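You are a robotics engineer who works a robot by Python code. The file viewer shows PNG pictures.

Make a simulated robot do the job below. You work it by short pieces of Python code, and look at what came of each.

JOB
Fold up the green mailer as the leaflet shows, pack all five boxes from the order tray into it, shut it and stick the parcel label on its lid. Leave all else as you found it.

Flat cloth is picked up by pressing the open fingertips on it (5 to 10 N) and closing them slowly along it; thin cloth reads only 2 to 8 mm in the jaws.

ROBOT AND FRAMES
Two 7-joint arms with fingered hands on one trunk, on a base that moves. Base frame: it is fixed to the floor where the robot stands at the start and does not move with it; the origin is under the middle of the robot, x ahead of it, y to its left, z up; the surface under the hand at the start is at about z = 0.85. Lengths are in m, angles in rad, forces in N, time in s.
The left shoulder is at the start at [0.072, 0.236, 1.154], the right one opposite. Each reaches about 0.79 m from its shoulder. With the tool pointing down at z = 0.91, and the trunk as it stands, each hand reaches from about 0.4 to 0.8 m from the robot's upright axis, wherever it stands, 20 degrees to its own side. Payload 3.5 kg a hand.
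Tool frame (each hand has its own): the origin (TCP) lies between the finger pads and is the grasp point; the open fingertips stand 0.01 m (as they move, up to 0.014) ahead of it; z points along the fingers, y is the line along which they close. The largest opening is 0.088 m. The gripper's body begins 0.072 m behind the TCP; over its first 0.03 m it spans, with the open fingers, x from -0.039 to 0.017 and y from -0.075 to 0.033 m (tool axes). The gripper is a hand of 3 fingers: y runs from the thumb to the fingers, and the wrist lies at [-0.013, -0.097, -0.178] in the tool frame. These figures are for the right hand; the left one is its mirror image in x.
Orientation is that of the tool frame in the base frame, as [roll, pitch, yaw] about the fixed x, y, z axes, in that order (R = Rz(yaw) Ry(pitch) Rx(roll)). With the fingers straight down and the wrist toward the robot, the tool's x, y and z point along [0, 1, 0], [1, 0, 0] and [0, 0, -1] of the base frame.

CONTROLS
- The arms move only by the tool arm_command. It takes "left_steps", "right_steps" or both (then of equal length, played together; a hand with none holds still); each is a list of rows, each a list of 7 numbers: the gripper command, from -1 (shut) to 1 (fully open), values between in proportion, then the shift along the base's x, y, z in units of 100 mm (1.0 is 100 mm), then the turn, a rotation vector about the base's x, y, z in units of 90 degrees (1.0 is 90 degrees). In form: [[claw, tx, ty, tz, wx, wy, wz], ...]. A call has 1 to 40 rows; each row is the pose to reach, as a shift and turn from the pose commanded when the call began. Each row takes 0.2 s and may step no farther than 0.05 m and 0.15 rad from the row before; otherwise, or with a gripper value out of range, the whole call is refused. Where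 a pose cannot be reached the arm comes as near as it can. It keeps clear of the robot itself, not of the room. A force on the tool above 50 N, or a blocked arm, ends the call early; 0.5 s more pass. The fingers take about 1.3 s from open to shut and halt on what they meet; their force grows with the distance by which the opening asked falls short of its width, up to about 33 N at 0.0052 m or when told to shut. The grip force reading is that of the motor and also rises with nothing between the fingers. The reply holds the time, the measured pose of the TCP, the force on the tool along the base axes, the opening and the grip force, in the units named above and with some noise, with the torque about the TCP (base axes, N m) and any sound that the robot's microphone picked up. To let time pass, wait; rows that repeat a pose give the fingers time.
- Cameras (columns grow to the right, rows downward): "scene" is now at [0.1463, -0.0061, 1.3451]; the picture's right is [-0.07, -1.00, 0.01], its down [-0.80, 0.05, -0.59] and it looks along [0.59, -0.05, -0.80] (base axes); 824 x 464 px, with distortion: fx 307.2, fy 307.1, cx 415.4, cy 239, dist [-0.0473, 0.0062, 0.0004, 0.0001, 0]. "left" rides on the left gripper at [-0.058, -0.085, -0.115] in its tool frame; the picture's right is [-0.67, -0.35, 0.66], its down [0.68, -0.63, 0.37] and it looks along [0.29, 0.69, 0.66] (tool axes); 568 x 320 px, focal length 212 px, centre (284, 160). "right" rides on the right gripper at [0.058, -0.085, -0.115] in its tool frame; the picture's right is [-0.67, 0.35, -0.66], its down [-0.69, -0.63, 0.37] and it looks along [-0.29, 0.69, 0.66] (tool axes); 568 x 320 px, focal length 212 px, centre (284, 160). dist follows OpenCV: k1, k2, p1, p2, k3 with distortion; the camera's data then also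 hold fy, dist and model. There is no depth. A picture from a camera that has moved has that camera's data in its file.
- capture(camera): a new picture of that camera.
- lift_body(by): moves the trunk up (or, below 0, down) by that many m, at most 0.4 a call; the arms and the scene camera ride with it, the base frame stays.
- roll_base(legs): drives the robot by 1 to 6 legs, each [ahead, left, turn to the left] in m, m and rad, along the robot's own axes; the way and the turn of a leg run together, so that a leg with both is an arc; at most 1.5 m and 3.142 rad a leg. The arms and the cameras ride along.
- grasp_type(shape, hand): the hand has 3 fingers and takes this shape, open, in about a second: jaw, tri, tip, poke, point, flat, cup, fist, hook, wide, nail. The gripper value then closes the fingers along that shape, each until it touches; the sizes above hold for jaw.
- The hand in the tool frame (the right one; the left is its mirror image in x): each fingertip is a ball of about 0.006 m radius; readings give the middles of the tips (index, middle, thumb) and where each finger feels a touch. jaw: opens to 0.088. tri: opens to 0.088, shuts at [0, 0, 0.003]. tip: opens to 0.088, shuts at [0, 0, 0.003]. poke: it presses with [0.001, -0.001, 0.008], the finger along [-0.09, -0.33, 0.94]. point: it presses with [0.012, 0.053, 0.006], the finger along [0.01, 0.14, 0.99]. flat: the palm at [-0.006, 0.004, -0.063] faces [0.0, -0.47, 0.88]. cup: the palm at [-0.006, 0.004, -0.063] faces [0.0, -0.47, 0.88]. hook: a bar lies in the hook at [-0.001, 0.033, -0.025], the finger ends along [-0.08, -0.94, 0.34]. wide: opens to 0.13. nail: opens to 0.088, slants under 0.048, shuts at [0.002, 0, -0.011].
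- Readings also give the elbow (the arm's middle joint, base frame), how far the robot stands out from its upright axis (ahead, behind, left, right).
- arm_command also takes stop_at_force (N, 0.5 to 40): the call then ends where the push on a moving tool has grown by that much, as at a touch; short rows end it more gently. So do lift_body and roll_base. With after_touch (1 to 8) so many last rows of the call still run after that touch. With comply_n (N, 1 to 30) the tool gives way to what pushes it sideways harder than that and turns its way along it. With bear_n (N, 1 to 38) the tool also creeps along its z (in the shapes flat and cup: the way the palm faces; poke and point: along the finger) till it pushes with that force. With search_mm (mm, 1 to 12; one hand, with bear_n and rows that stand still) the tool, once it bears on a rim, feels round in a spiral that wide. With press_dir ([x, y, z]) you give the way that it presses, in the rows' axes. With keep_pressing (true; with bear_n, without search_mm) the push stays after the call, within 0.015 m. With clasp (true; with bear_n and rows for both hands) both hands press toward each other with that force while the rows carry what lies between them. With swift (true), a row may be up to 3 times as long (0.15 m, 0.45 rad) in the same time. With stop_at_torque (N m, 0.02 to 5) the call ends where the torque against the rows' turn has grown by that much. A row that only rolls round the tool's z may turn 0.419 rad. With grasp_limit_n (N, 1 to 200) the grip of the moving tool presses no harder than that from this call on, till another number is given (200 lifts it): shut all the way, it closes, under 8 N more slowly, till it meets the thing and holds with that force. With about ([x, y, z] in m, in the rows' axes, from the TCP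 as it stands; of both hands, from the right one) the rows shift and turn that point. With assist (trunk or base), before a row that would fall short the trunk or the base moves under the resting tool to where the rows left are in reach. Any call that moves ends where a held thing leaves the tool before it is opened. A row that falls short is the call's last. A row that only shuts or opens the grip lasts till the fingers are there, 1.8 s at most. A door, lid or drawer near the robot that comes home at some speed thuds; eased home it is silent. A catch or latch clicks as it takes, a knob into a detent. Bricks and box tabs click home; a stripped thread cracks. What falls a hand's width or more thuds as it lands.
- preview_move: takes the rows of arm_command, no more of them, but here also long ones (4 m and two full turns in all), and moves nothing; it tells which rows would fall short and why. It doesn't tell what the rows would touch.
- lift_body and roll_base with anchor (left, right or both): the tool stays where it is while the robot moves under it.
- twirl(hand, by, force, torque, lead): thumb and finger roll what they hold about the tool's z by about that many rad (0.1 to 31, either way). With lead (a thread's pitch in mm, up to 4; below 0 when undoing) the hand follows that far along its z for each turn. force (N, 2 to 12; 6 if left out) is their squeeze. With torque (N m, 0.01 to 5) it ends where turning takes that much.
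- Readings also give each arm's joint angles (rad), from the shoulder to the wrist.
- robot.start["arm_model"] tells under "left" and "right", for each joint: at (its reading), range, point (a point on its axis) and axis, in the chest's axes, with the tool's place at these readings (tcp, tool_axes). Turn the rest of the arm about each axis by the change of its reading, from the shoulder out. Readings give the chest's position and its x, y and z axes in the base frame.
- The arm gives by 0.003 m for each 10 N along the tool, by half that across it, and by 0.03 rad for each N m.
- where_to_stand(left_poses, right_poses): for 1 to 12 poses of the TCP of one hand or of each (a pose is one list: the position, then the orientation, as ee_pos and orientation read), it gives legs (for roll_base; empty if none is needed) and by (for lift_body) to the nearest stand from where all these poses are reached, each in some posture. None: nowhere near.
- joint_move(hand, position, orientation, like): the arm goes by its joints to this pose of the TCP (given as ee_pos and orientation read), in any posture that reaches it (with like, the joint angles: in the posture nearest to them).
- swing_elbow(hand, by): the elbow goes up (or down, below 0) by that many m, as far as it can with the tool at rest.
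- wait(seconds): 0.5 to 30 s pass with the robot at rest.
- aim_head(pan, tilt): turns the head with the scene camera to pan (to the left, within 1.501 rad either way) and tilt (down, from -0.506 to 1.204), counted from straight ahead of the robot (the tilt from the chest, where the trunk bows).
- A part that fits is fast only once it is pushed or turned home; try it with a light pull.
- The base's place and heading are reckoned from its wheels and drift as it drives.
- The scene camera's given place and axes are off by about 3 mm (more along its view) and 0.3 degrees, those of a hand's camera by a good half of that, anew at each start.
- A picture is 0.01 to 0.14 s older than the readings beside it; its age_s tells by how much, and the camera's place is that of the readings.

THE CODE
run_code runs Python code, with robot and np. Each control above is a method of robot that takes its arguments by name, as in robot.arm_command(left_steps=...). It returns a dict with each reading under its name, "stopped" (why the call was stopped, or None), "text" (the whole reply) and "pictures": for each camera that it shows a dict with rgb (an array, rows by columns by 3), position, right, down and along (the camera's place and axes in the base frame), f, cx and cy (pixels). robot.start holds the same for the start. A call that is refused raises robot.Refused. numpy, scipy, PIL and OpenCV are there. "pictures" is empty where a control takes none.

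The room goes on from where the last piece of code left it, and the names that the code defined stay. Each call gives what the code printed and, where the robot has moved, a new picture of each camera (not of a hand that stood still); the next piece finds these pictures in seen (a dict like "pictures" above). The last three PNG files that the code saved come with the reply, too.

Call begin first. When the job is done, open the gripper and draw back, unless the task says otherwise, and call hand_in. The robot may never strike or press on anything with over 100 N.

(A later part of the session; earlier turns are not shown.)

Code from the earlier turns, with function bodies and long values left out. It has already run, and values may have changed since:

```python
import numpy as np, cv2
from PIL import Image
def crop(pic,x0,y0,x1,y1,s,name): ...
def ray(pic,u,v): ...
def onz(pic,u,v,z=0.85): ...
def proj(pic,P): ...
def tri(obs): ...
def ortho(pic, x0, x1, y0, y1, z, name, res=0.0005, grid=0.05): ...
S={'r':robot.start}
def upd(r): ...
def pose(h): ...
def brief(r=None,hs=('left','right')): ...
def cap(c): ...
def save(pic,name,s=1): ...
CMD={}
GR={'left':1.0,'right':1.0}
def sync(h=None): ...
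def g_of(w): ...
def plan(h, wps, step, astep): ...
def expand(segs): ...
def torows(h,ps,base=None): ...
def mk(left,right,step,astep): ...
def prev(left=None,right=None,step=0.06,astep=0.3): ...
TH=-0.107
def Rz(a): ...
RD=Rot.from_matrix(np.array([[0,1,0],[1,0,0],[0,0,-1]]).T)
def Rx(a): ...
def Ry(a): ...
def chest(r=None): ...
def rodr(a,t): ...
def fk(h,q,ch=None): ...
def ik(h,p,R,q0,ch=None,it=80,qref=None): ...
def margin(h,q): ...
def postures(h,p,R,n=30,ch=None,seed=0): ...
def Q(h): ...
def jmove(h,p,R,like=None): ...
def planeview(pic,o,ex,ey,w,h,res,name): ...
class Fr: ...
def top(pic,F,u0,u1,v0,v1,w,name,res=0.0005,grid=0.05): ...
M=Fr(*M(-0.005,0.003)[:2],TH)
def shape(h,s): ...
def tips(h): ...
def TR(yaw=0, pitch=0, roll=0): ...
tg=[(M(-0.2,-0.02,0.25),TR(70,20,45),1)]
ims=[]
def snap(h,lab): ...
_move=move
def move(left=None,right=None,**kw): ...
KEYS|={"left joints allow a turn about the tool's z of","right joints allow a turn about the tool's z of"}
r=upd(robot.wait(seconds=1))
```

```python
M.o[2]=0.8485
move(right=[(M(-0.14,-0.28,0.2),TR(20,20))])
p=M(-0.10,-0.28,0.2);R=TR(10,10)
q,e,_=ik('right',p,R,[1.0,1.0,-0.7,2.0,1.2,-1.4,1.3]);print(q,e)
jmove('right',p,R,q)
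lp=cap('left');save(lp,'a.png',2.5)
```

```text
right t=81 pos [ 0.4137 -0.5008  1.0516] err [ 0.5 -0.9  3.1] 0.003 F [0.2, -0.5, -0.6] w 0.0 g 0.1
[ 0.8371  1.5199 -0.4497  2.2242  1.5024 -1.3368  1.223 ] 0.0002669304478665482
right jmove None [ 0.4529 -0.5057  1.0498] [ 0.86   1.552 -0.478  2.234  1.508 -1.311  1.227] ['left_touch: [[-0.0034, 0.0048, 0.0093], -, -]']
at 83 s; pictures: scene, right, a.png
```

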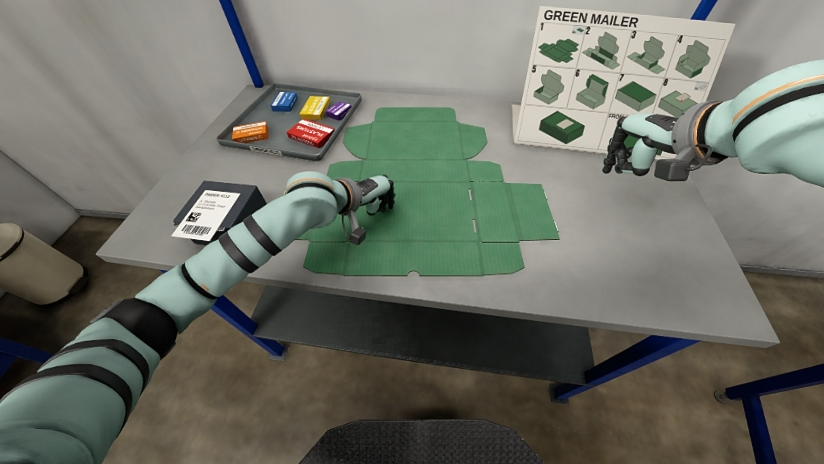

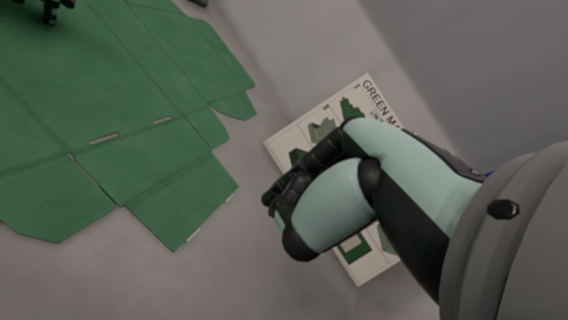

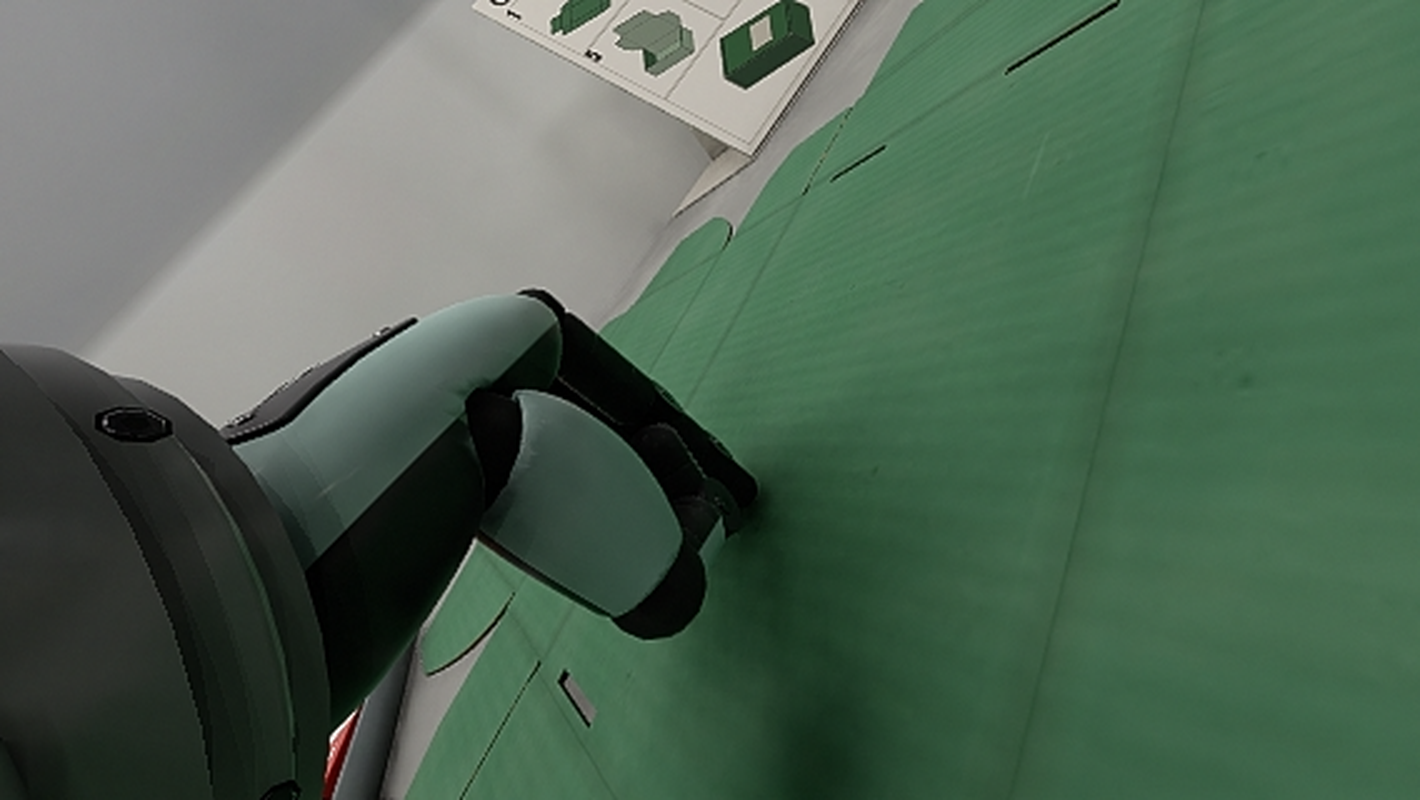

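```python
move(left=[(M(0.0,0.06,0.06),None)],quiet=True)
r=upd(robot.lift_body(by=0.07));sync();print(r['chest position'],r['chest axes'],r['trunk travel left (down, up)']);brief()
shape('left','jaw');shape('right','nail')
move(left=[(M(0.03,0.06,0.04),TR(-75,0),1)],right=[(M(-0.155,-0.07,0.10),TR(0,8),g_of(0.04))])
print(Q('left'),Q('right'))
print([M.inv(t) for t in tips('left')],[M.inv(t) for t in tips('right')])
```

```text
[-0.0066, -0.1759, 1.2195] [[0.9918, -0.1059, -0.0715], [0.1062, 0.9943, 0.0007], [0.071, -0.0083, 0.9974]] [-0.295, 0.159]
t 85.5 stopped None
  left [ 0.5887 -0.177   0.9762] [ 2.793 -0.002  0.765] F [0.2, -0.6, 0.0] w 0.0003 g 0.1
  right [ 0.454  -0.5043  1.1177] [ 2.966 -0.001  1.639] F [0.1, 0.1, 0.0] w 0.0 g 0.0
  left t=90 pos [ 0.6179 -0.182   0.8903] err [-0.7 -2.   1.8] 0.007 F [0.6, 0.4, 0.3] w 0.0824 g 0.0
  right t=90 pos [ 0.4187 -0.2882  0.948 ] err [-2.1  1.3 -0.5] 0.002 F [0.7, -0.6, -0.5] w 0.0407 g 0.1
[ 1.203  0.326 -0.82   0.623  1.923 -1.272 -0.709] [ 0.946  0.667 -1.126  2.187  1.002 -2.086  2.166]
[array([0.0369, 0.0117, 0.0386]), array([0.0515, 0.0126, 0.0381]), array([0.0165, 0.1061, 0.0398])] [array([-0.1329, -0.0678,  0.1141]), array([-0.1656, -0.0752,  0.1384]), array([-0.1854, -0.0675,  0.1076])]
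at 90 s; pictures: scene, right, left
```

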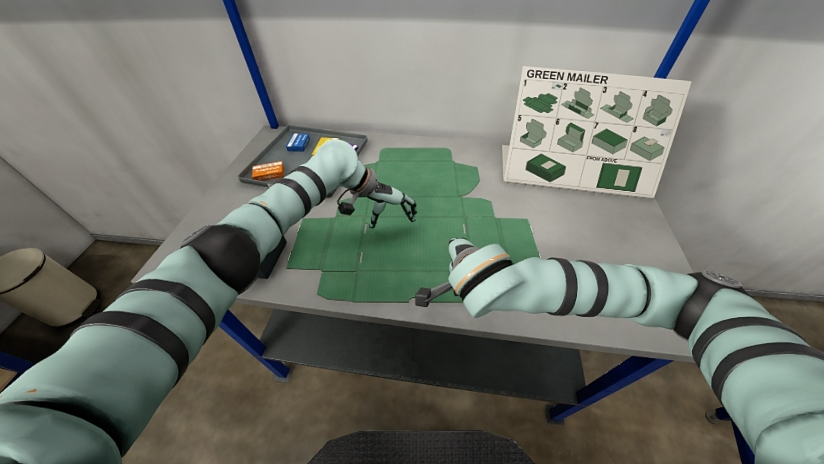

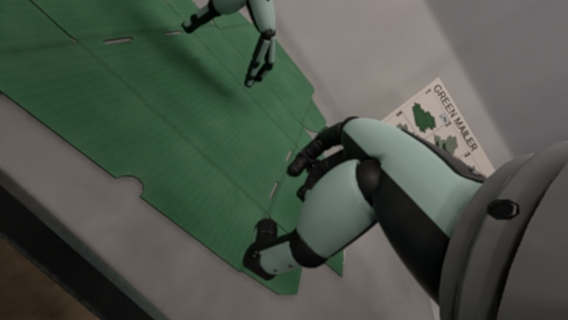

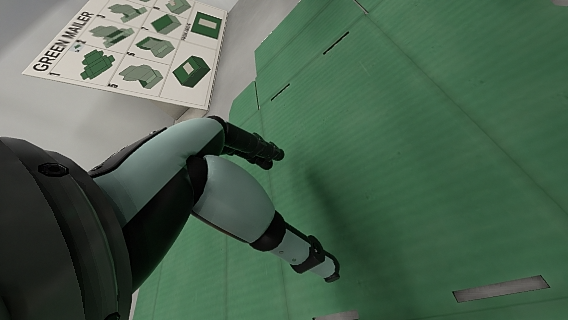

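```python
i1=top(seen['left'],M,-0.2,0.2,-0.2,0.2,0.002,None,res=0.0006)
i2=top(seen['right'],M,-0.2,0.2,-0.2,0.2,0.002,None,res=0.0006)
Image.fromarray(np.hstack([i1,i2])).save('a.png')
move(left=[(M(0.015,0.05,0.02),TR(-60,0),1)])
r=move(left=[(M(0.015,0.05,0.0),None)],step=0.002,stop_at_force=3);print([M.inv(t) for t in tips('left')],Q('left'))
```

```text
left t=92 pos [ 0.6012 -0.1889  0.8725] err [-1.4 -0.5  4. ] 0.008 F [-0.4, -0.4, -0.5] w 0.0824 g 0.0
  >> left_touch: [-, [0.008, 0.052, 0.0104], -] | stopped in row 7 (left hand): the force on the tool changed by as much as was asked; the commanded pose now lies on the row's line, as far along as the tool got
  left t=94 pos [ 0.601  -0.188   0.8628] err [-1.6  0.4 14.3] 0.010 F [-0.2, -0.8, 1.3] w 0.0824 g 0.0
[array([0.0324, 0.0074, 0.0112]), array([0.0463, 0.0121, 0.0107]), array([-0.0117,  0.0933,  0.0122])] [ 1.1    0.431 -0.977  0.935  1.691 -0.99  -0.304]
at 94 s; pictures: scene, left, a.png
```

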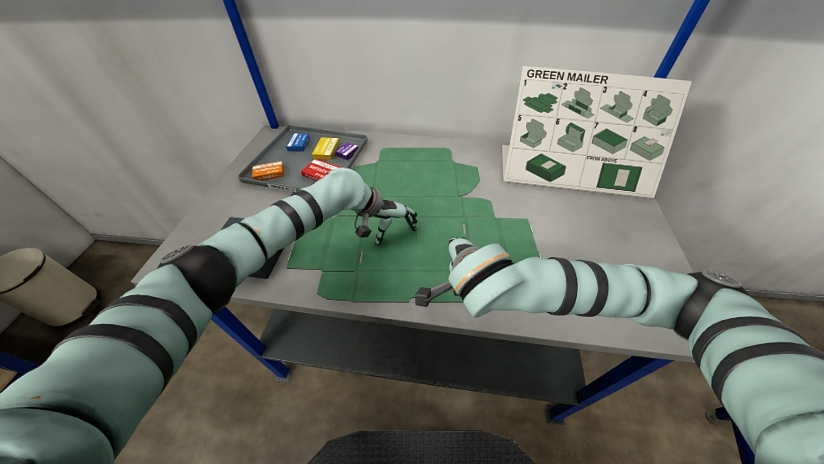

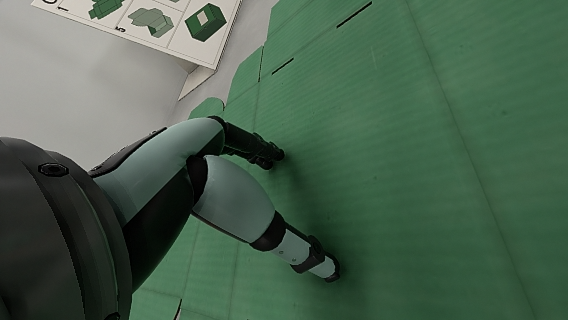

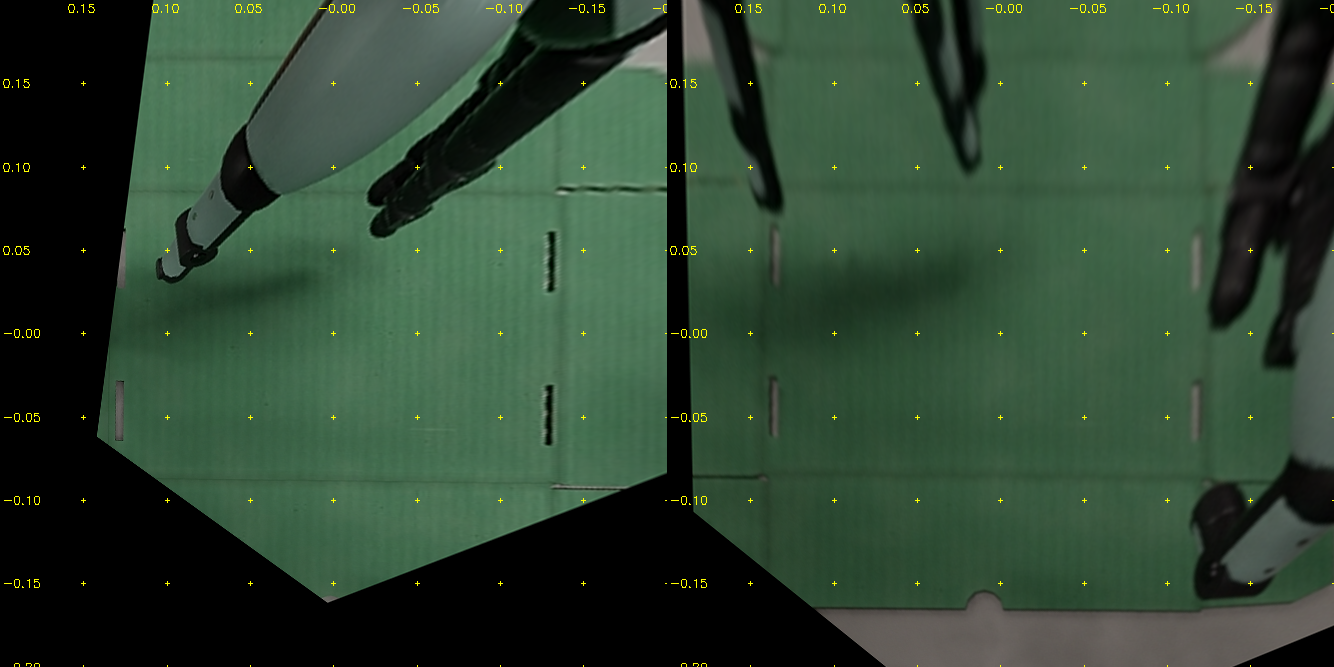

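```python
M.o[2]=0.85
def hold(h,n=8):
    return move(**{h:[(None,None,None,3)]},bear_n=n,keep_pressing=True,press_dir=[0,0,-1])
def tipoff(h,i): return np.array(S['r'][h+'_fingertips'][i])
def at(h,i,P,R):
    # TCP position so that fingertip i (0 index,1 middle,2 thumb) lies at P
    return np.array(P)-R.apply(tipoff(h,i))
def T(h): return np.array([M.inv(t) for t in tips(h)])
hold('left',8)
R=TR(0,8)
move(right=[(at('right',2,M(-0.182,-0.06,0.02),R),R)])
r=move(right=[(at('right',2,M(-0.182,-0.06,0.0),R),R)],step=0.002,stop_at_force=2);print(T('right'),Q('right'))
save(cap('right'),'a.png',2.5)
```

```text
>> left_mean force: [0.16, 0.99, 5.22] | left_still pressing with: 8 | left_touch: [-, [0.0083, 0.053, 0.009], [-0.0001, -0.0499, 0.0067]] | right_mean force: [0.11, 0.13, 0.09]
  left t=95 pos [ 0.6016 -0.1891  0.8602] err [ 0.6 -1.1 -2.6] 0.007 F [0.0, 1.5, 8.1] w 0.0823 g 0.1
  >> left_still pressing with: 8 | left_touch: [-, [0.0081, 0.0532, 0.0105], -]
  right t=96 pos [ 0.4216 -0.2787  0.862 ] err [-1.3  2.5  0.1] 0.006 F [-0.6, 0.0, 1.0] w 0.0407 g 0.2
  >> left_still pressing with: 8 | left_touch: [-, [0.009, 0.0525, 0.0087], [0.0007, -0.05, 0.0069]] | right_touch: [-, -, [-0.0017, -0.0292, -0.0057]] | stopped in row 8 (right hand): the force on the tool changed by as much as was asked; the commanded pose now lies on the row's line, as far along as the tool got
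  right t=98 pos [ 0.4203 -0.2784  0.8492] err [-2.6  2.8  7.3] 0.003 F [0.4, 0.4, 0.8] w 0.0406 g 0.0
[[-0.1323 -0.0579  0.0138]
 [-0.165  -0.0652  0.0381]
 [-0.1852 -0.0576  0.0072]] [ 0.86   0.6   -1.311  1.967  0.663 -1.787  2.112]
at 98 s; pictures: scene, right, a.png
```

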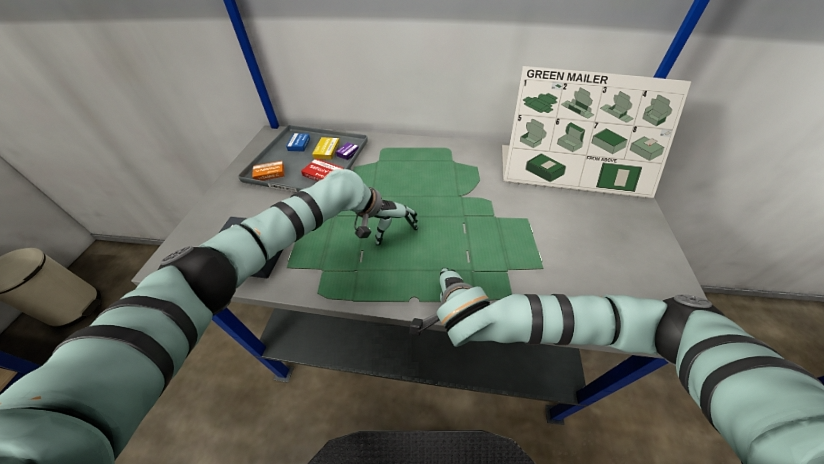

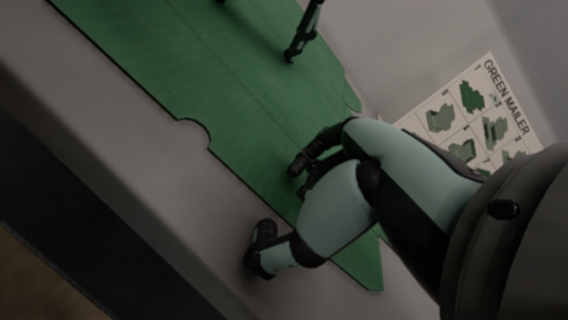

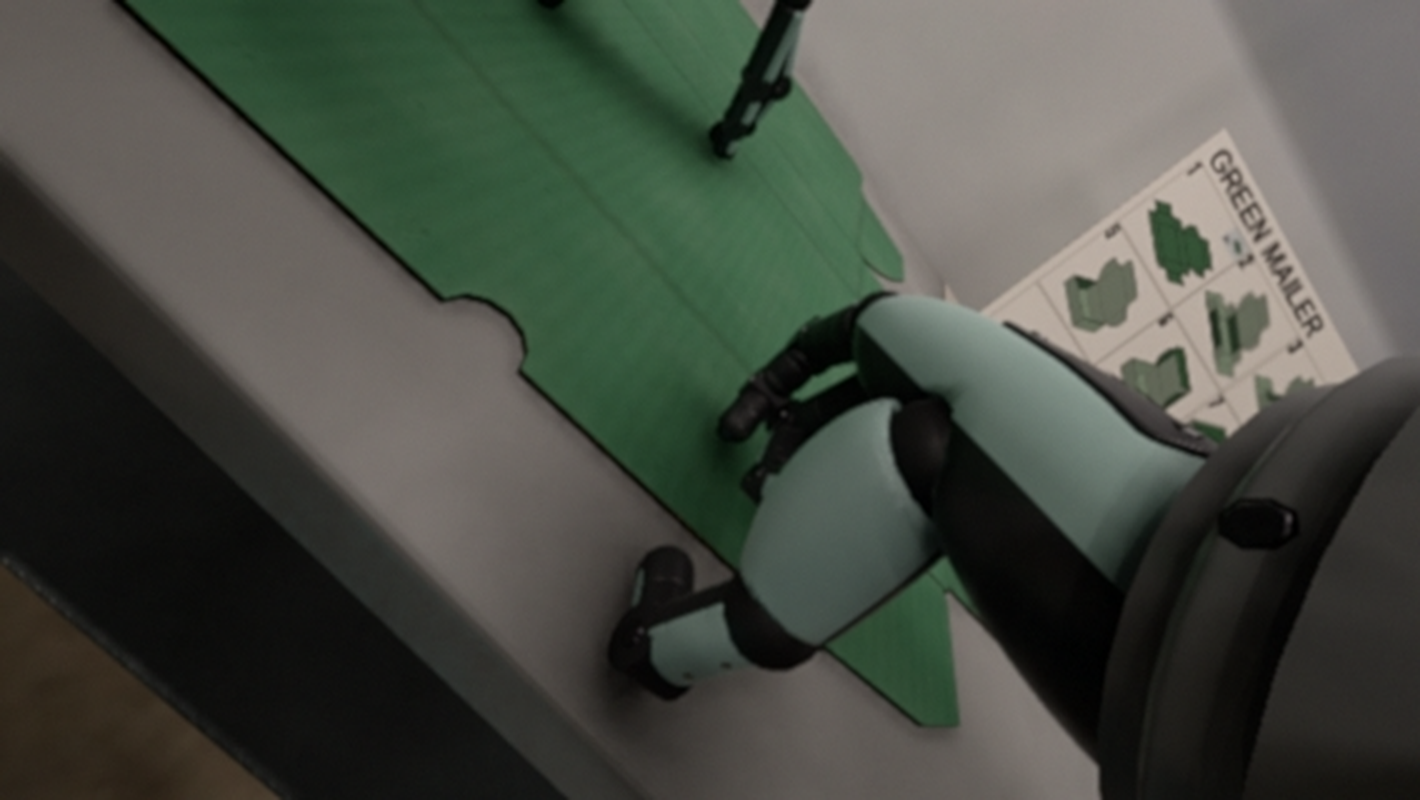

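```python
def rel(h,du=0,dv=0,dw=0): return CMD[h][0]+M.R.apply([du,dv,dw])
def FM(h):
    r=S['r'];return M.R.inv().apply(r.get(h+'_mean force',r[h+'_wrist_force']))
def cmd(**kw):
    import io,contextlib
    with contextlib.redirect_stdout(io.StringIO()): return move(**kw)
for i in range(7):
    r=cmd(right=[(rel('right',0.003),None,None,2),(None,None,None,3)],bear_n=2,press_dir=[0,0,-1])
    print(T('right')[2],FM('right'),r.get('right_touch'),r['stopped'])
    if FM('right')[0]<-5: break
save(cap('right'),'a.png',2.5)
```

```text
[-0.1818 -0.0599  0.0065] [-0.2994  0.2595  1.75  ] [None, None, [-0.0011, -0.0273, -0.0042]] None
[-0.1791 -0.0588  0.0051] [-0.3143  0.1171  2.34  ] [None, None, [-0.0002, -0.0277, -0.0048]] None
[-0.1756 -0.0603  0.0054] [0.349 0.309 1.54 ] [None, None, [-0.0017, -0.0289, -0.0058]] None
[-0.1725 -0.0567  0.0066] [-0.4215 -0.1961  1.43  ] [None, None, [-0.001, -0.0296, -0.0049]] None
[-0.1696 -0.0564  0.006 ] [-1.5235  0.1381  2.37  ] [None, None, [0.0006, -0.0262, -0.0062]] None
[-0.1683 -0.0566  0.0076] [-4.5004 -0.9863  1.58  ] [None, None, [0.0007, -0.0226, -0.0063]] None
[-0.1659 -0.0558  0.0081] [-4.8632 -1.4477  1.69  ] [None, None, [0.0006, -0.0225, -0.0059]] None
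at 108 s; pictures: scene, right, a.png
```

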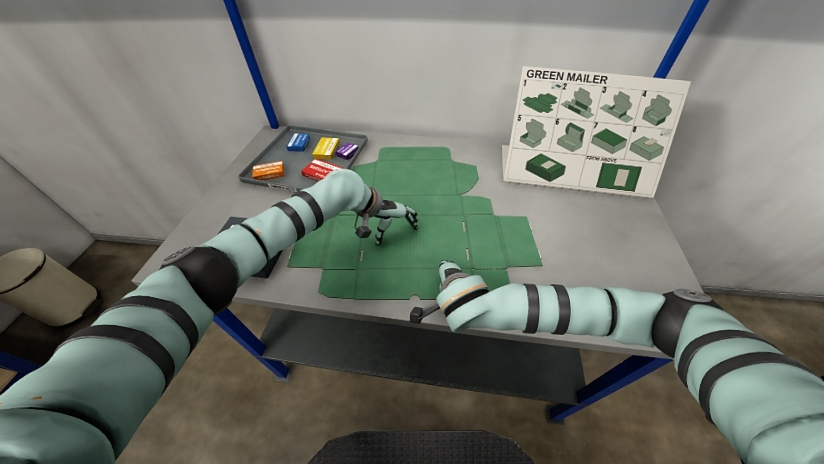

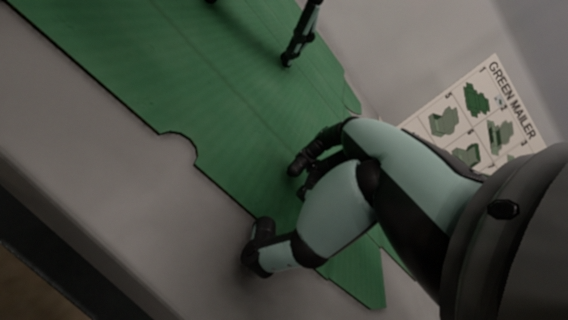

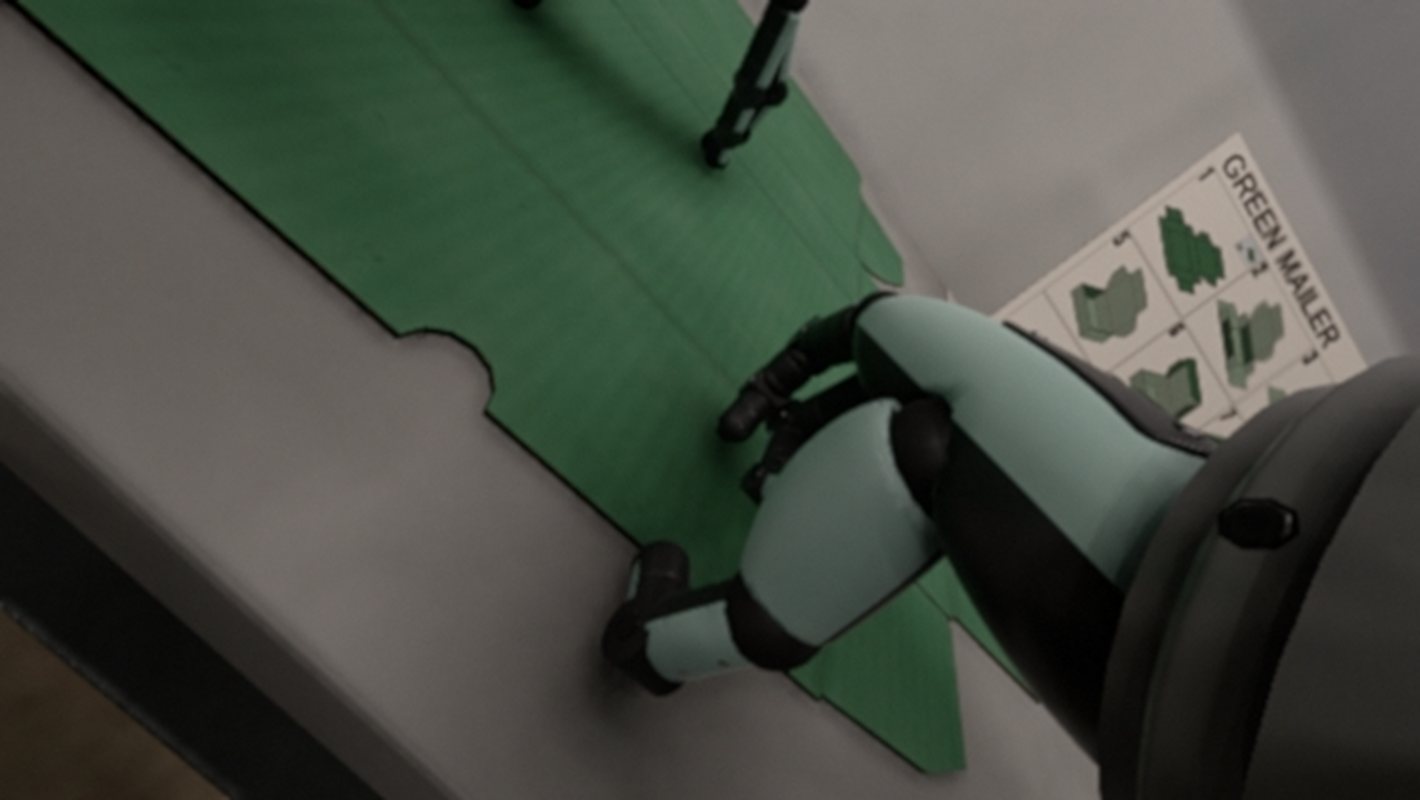

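```python
UD=[float(x) for x in M.R.apply([1,0,0])]
ims=[]
for i in range(4):
    r=cmd(right=[(rel('right',0,0,0.003),None,None,2),(None,None,None,2)],bear_n=3.5,press_dir=UD)
    print(T('right')[2],FM('right'),r.get('right_touch'),r['stopped'],FM('left'))
    ims.append(cv2.resize(cap('right')['rgb'][120:320,130:430],None,fx=2.3,fy=2.3,interpolation=cv2.INTER_CUBIC))
    if FM('right')[0]>-1: break
while len(ims)<4: ims.append(ims[-1]*0)
Image.fromarray(np.vstack([np.hstack(ims[:2]),np.hstack(ims[2:])])).save('a.png')
```

```text
[-0.1638 -0.0578  0.0086] [-3.1009  0.3106 -0.74  ] [None, None, [-0.0007, -0.023, -0.0048]] None [ 1.815  -0.1369  8.04  ]
[-0.1642 -0.056   0.0118] [-1.0411 -0.2325  0.12  ] None None [ 1.3434 -0.1474  8.42  ]
[-0.1607 -0.0596  0.0151] [ 0.315  0.064 -0.06 ] None None [ 0.7597 -0.3308  7.67  ]
at 113 s; pictures: scene, right, a.png
```

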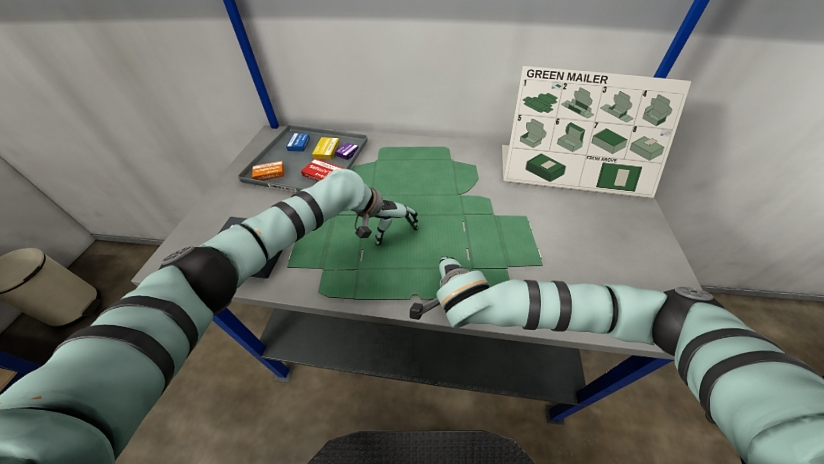

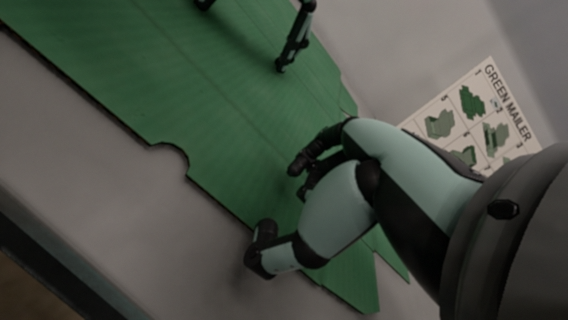

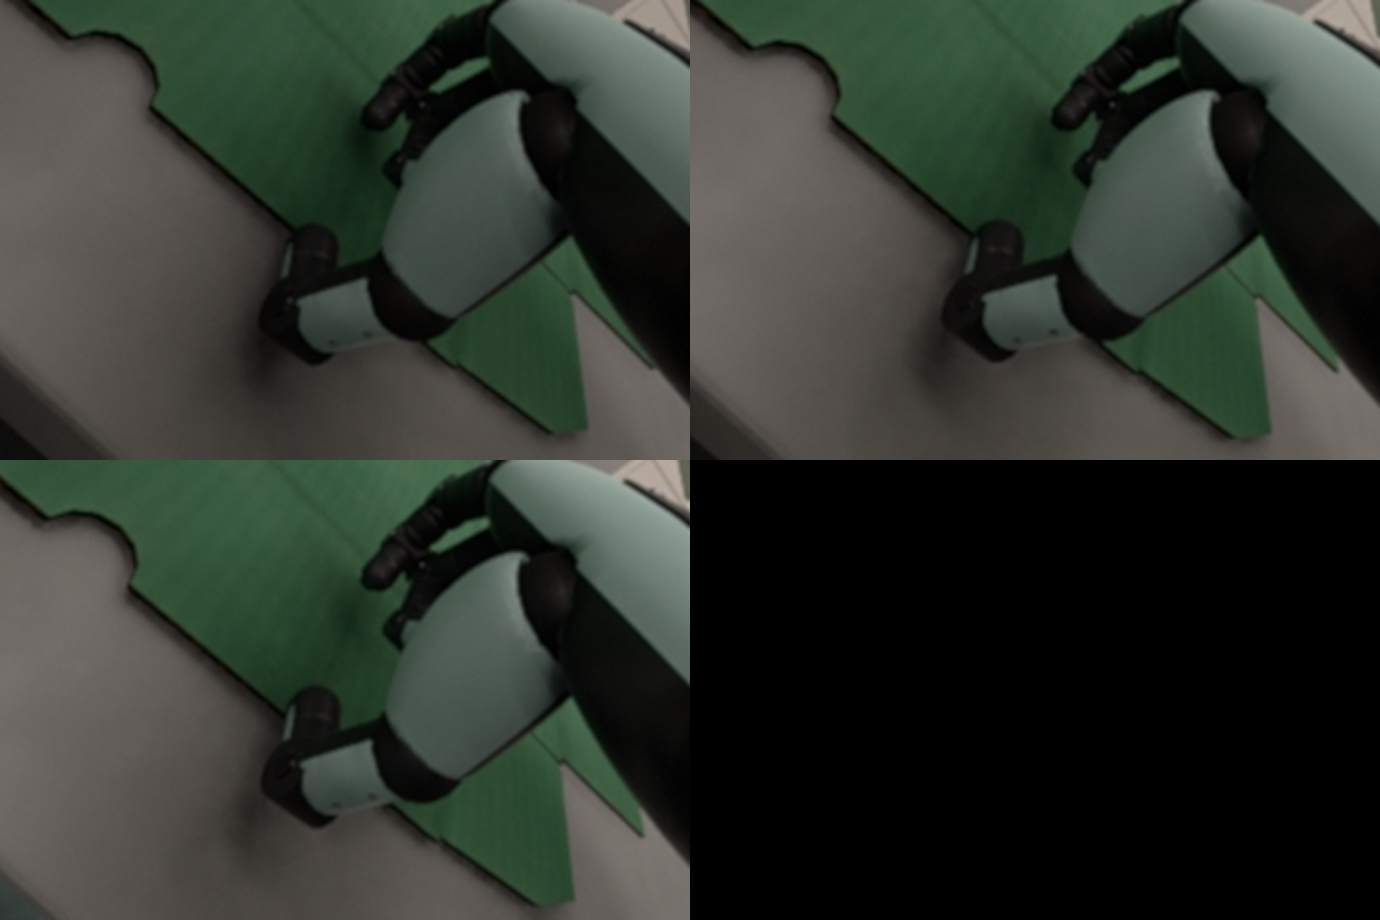

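```python
R=TR(0,8)
cmd(right=[(at('right',2,M(-0.176,-0.058,0.016),R),R),(at('right',2,M(-0.176,-0.058,0.011),R),R)])
r=cmd(right=[(at('right',2,M(-0.176,-0.058,0.0),R),R)],step=0.002,stop_at_force=2);print(T('right')[2])
ims=[cv2.resize(cap('right')['rgb'][120:320,130:430],None,fx=2.3,fy=2.3,interpolation=cv2.INTER_CUBIC)]
for i in range(7):
    r=cmd(right=[(rel('right',0.003),None,None,2),(None,None,None,3)],bear_n=2,press_dir=[0,0,-1])
    print(T('right')[2],FM('right'),r.get('right_touch'),r['stopped'])
    if i in(2,4): ims.append(cv2.resize(cap('right')['rgb'][120:320,130:430],None,fx=2.3,fy=2.3,interpolation=cv2.INTER_CUBIC))
    if FM('right')[0]<-3.2: break
while len(ims)<4: ims.append(cv2.resize(cap('right')['rgb'][120:320,130:430],None,fx=2.3,fy=2.3,interpolation=cv2.INTER_CUBIC))
Image.fromarray(np.vstack([np.hstack(ims[:2]),np.hstack(ims[2:])])).save('a.png')
```

```text
[-0.1768 -0.0571  0.0073]
[-0.173  -0.0581  0.006 ] [-0.1389  0.0756  1.88  ] [None, None, [-0.0028, -0.0291, -0.0053]] None
[-0.1701 -0.0569  0.0061] [-0.985  -0.2868  1.63  ] [None, None, [-0.0013, -0.0283, -0.0053]] None
[-0.1658 -0.0566  0.0063] [-0.1168 -0.2238  1.31  ] [None, None, [-0.0014, -0.0292, -0.0055]] None
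[-0.1651 -0.0535  0.0061] [-0.9632 -0.6767  2.29  ] [None, None, [0.0015, -0.0287, -0.0071]] None
[-0.163  -0.0542  0.0057] [-4.581   0.2321  2.15  ] [None, None, [0.0008, -0.0254, -0.005]] None
at 125 s; pictures: scene, right, a.png
```

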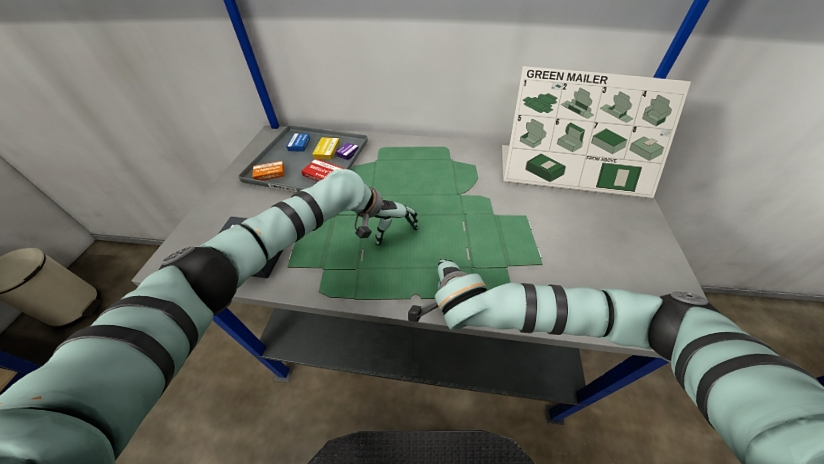

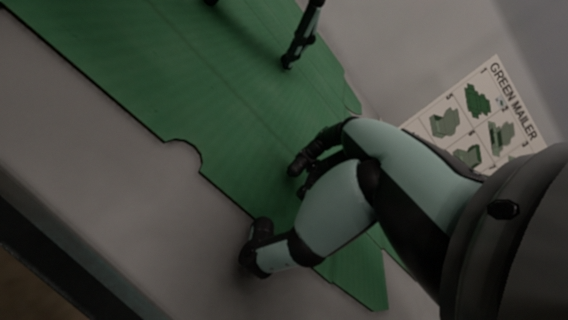

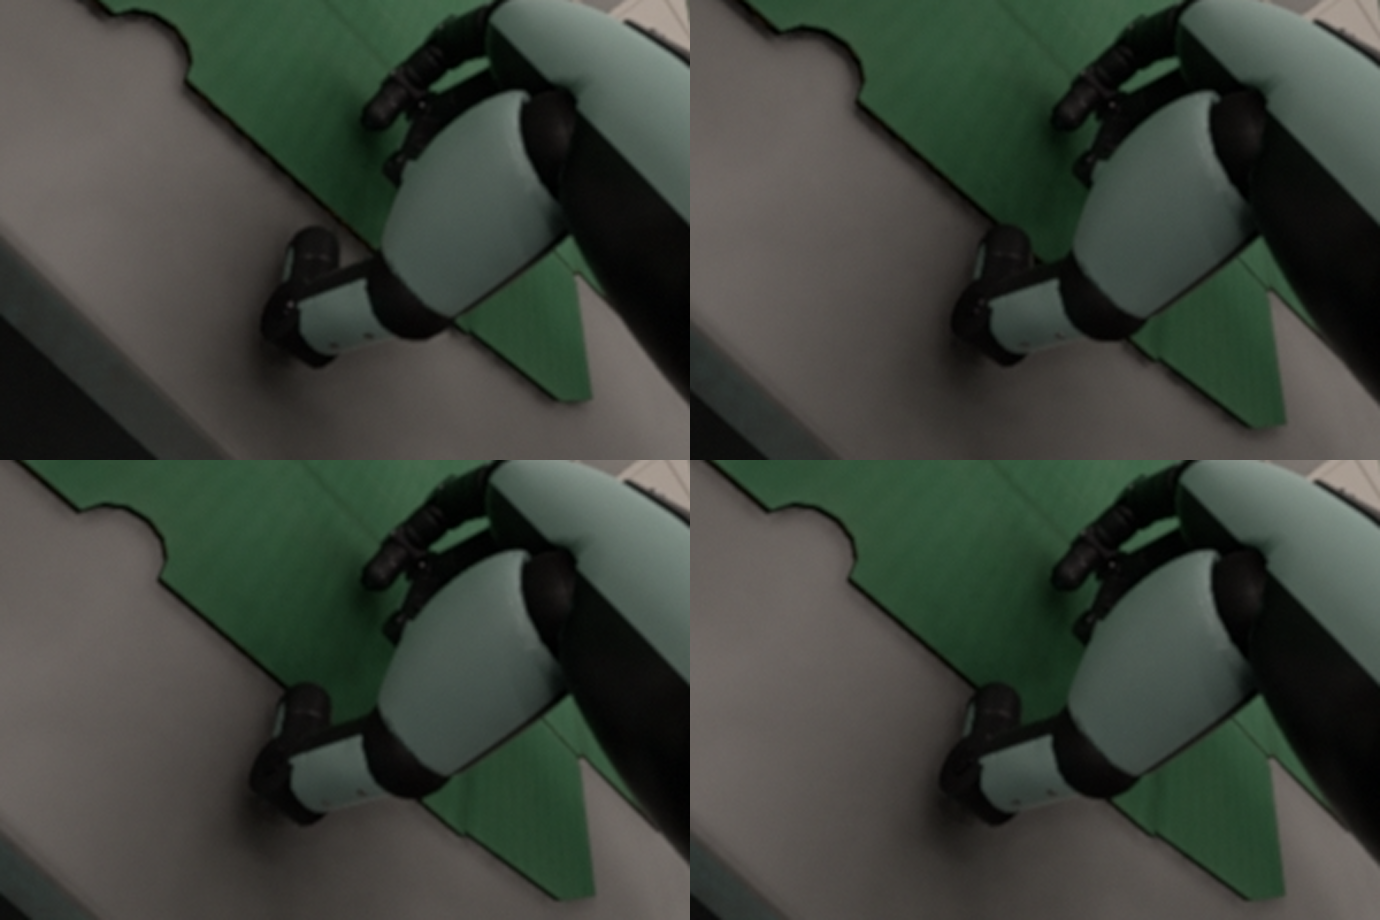

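```python
def rv(x0=130,y0=120,c='right'): return cv2.resize(cap(c)['rgb'][y0:y0+200,x0:x0+300],None,fx=2.3,fy=2.3,interpolation=cv2.INTER_CUBIC)
def sheet(ims,name,n=2):
    ims=list(ims)
    while len(ims)%n: ims.append(ims[-1]*0)
    Image.fromarray(np.vstack([np.hstack(ims[i:i+n]) for i in range(0,len(ims),n)])).save(name)
cmd(left=[(None,None,None,4)],bear_n=14,keep_pressing=True,press_dir=[0,0,-1]);print(FM('left'))
r=cmd(right=[(None,None,None,5)],bear_n=6,press_dir=UD)
print(T('right')[2],FM('right'),r.get('right_touch'),tipoff('right',2))
ims=[]
for i,(dw,pit) in enumerate([(0.003,10),(0.003,14),(0.003,20),(0.003,26)]):
    R=TR(0,pit);P=CMD['right'][0]+CMD['right'][1].apply(tipoff('right',2))+M.R.apply([0.0012,0,dw])
    r=cmd(right=[(at('right',2,P,R),R,None,2),(None,None,None,2)],bear_n=6,press_dir=UD)
    print(T('right')[2],FM('right'),r.get('right_touch'),tipoff('right',2),r['stopped'],FM('left'))
    ims.append(rv())
    if FM('right')[0]>-1: break
sheet(ims,'a.png')
```

```text
[ 0.2232  0.6375 12.46  ]
[-0.1609 -0.0562  0.006 ] [-3.8833 -1.9559  1.39  ] [None, None, [0.0025, -0.0238, -0.0052]] [ 0.003  -0.0277 -0.0108]
[-0.1605 -0.0548  0.0089] [-6.5887 -1.5827 -0.1   ] [None, None, [-0.0004, -0.023, -0.0047]] [ 0.0032 -0.026  -0.0115] None [ 0.2683  2.0906 13.99  ]
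[-0.1582 -0.0553  0.0124] [-6.3358 -1.5958 -0.94  ] [None, None, [0.0005, -0.0229, -0.0048]] [ 0.0038 -0.0268 -0.012 ] None [ 1.1605  1.4623 14.42  ]
[-0.1538 -0.0567  0.0157] [-0.1485  0.1651  0.2   ] None [ 0.0006 -0.0256 -0.0117] None [ 0.5856  1.2899 14.92  ]
at 133 s; pictures: scene, right, a.png
```

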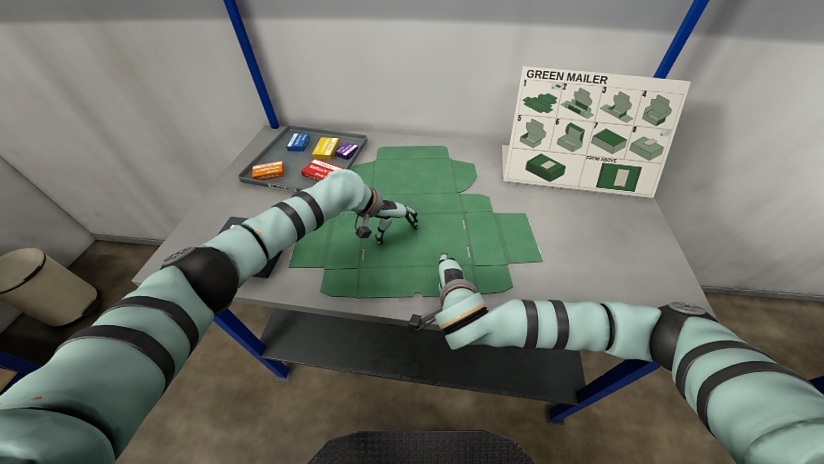

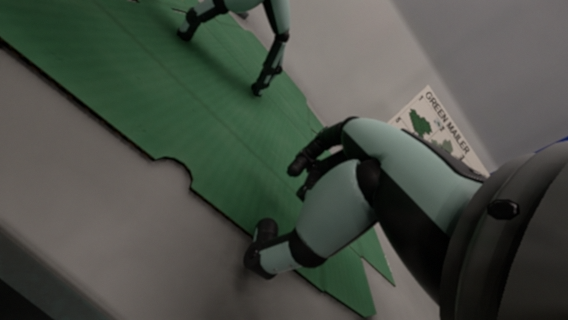

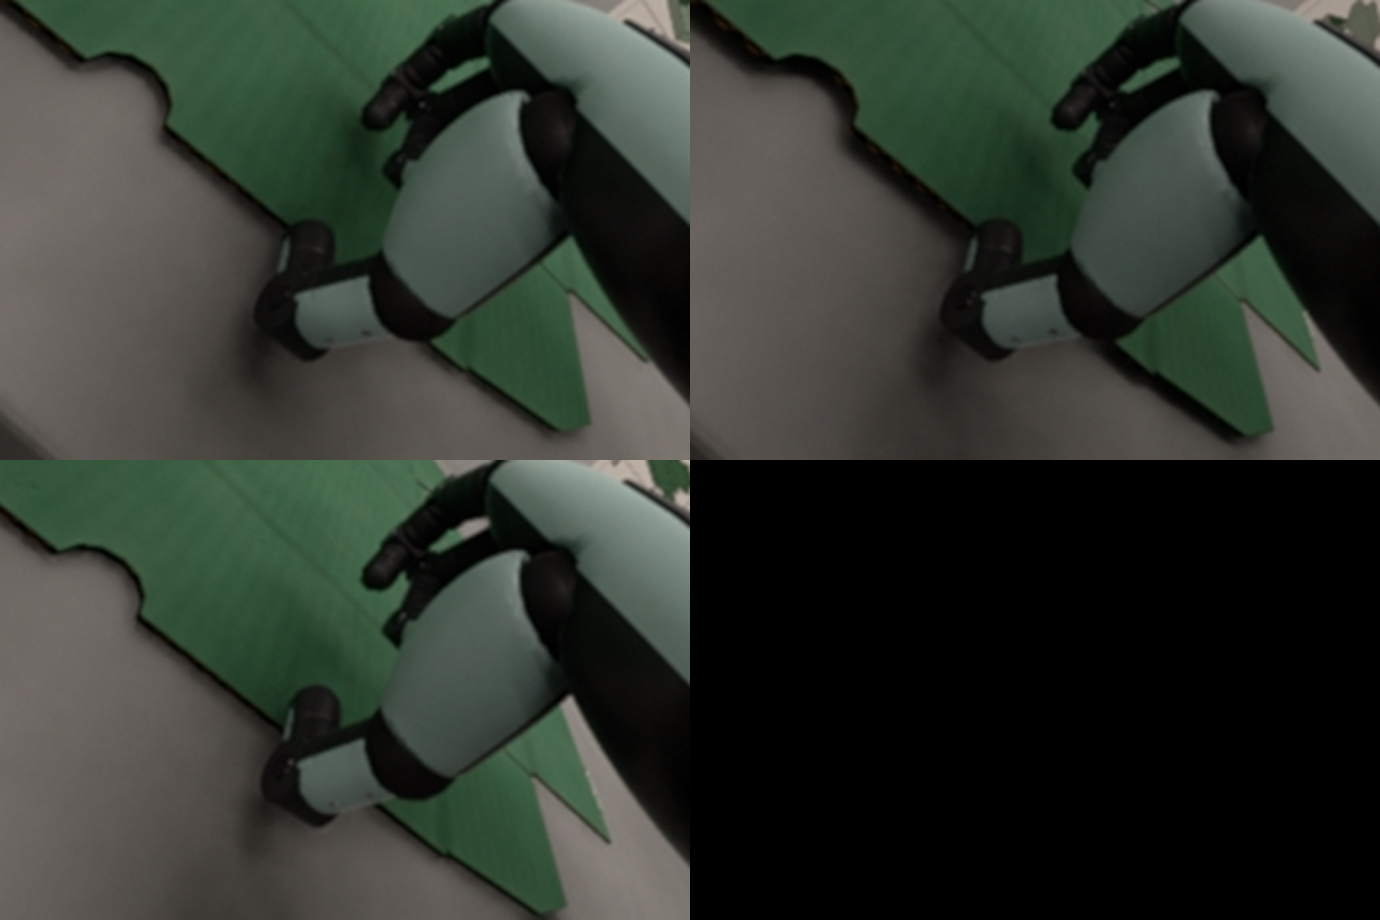

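```python
cmd(right=[(rel('right',-0.01,0,0.035),TR(0,10))])
shape('right','jaw')
cmd(right=[(None,None,g_of(0.07))]);print(S['r']['right_fingertips'])
R=TR(0,10)
cmd(right=[(at('right',2,M(-0.172,-0.03,0.03),R),R),(at('right',2,M(-0.172,-0.03,0.013),R),R)])
r=cmd(right=[(at('right',2,M(-0.172,-0.03,0.0),R),R)],step=0.002,stop_at_force=2);print(T('right')[2],r.get('right_touch'),tipoff('right',2))
ims=[rv()]
for i in range(7):
    r=cmd(right=[(rel('right',0.003),None,None,2),(None,None,None,3)],bear_n=1.5,press_dir=[0,0,-1])
    print(T('right')[2],FM('right'),r.get('right_touch'),tipoff('right',2),r['stopped'])
    if FM('right')[0]<-4: break
ims.append(rv());sheet(ims,'a.png')
```

```text
[[0.0032, 0.041, 0.0049], [-0.009, 0.0409, 0.0029], [0.0001, -0.0408, 0.003]]
[-0.1744 -0.0313  0.0063] [None, None, [0.0038, -0.0472, 0.0086]] [ 0.0002 -0.042   0.0033]
[-0.1741 -0.031   0.0075] [-0.3715  0.1814  1.8   ] None [-0.0001 -0.0422  0.0021] None
[-0.1686 -0.0306  0.0081] [-0.2987  0.159   1.74  ] [None, None, [0.0017, -0.0475, 0.0089]] [-0.0001 -0.0422  0.0021] None
[-0.1666 -0.0306  0.0064] [-0.2616 -0.2795  1.56  ] [None, None, [0.0043, -0.0472, 0.0092]] [ 0.0005 -0.0427  0.0032] None
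[-0.1615 -0.0305  0.0069] [-0.2134 -0.0732  1.14  ] [None, None, [0.003, -0.0465, 0.0088]] [ 0.0001 -0.0409  0.0034] None
[-0.1603 -0.0297  0.0077] [-0.3402 -0.0164  1.77  ] [None, None, [0.0032, -0.0474, 0.0086]] [ 0.0003 -0.0419  0.0024] None
[-0.1568 -0.0309  0.0076] [-1.6701  0.1927  1.67  ] [None, None, [0.0003, -0.0397, 0.0069]] [ 0.0003 -0.0419  0.0024] None
[-0.1512 -0.0296  0.0087] [-1.9748 -0.0612  2.4   ] [None, None, [0.0001, -0.0413, 0.008]] [ 0.0005 -0.0397  0.0029] None
at 151 s; pictures: scene, right, a.png
```

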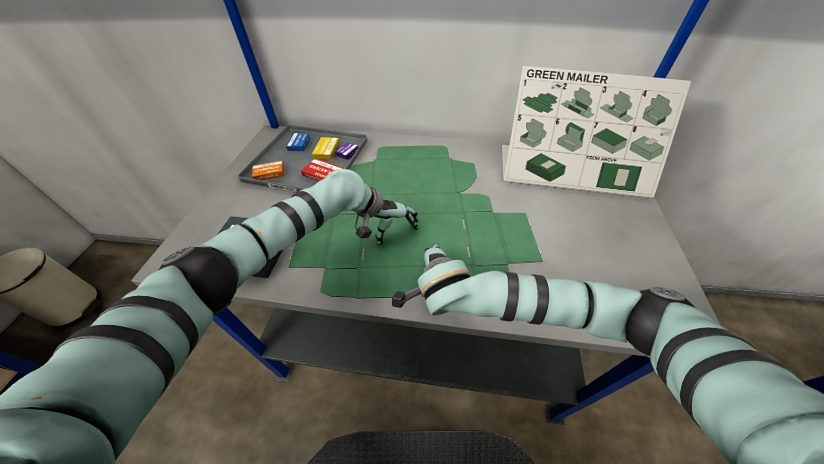

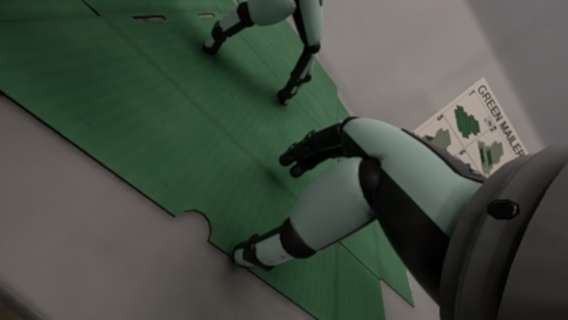

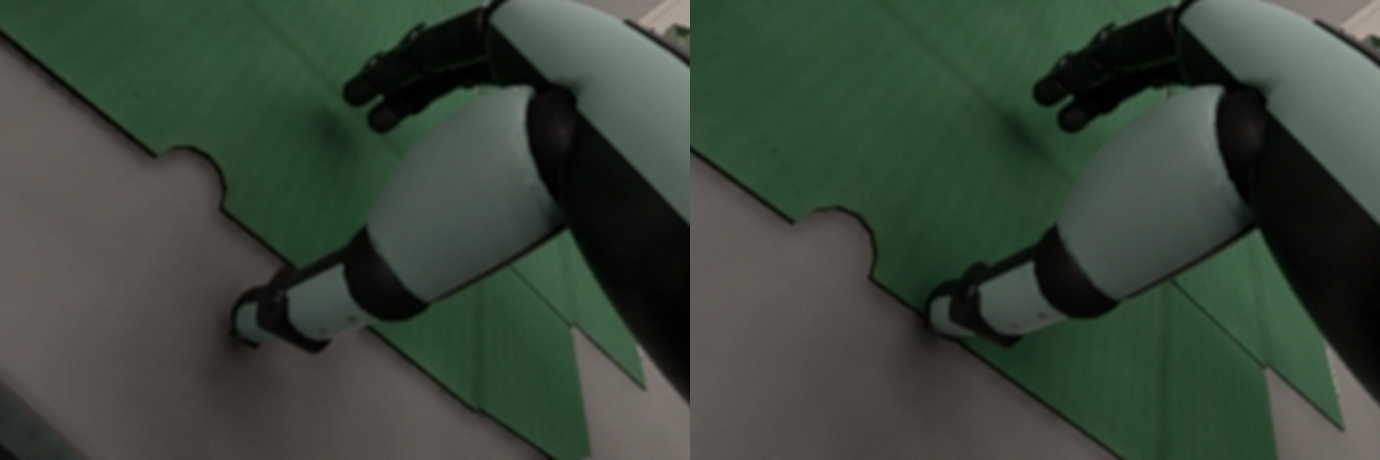

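```python
cmd(right=[(rel('right',0,0,0.03),None),(M(-0.12,-0.25,0.17),TR(10,10),1)],left=[(rel('left',0,0,0.03),None),(M(-0.1,0.25,0.2),TR(-15,10),1)])
r=upd(robot.lift_body(by=-0.04));sync()
r=upd(robot.roll_base(legs=[[-0.06,0.0,-0.142]]));sync();print(r['robot x, y, heading'])
upd(robot.aim_head(pan=0,tilt=0.8))
a=cap('scene')
M1=Fr(M.o[0],M.o[1],-0.249)
top(a,M1,-0.26,0.42,-0.4,0.4,0.002,'a.png',res=0.0006);
```

```text
[-0.0565, -0.162, -0.251]
at 160 s; pictures: scene, right, left, a.png
```

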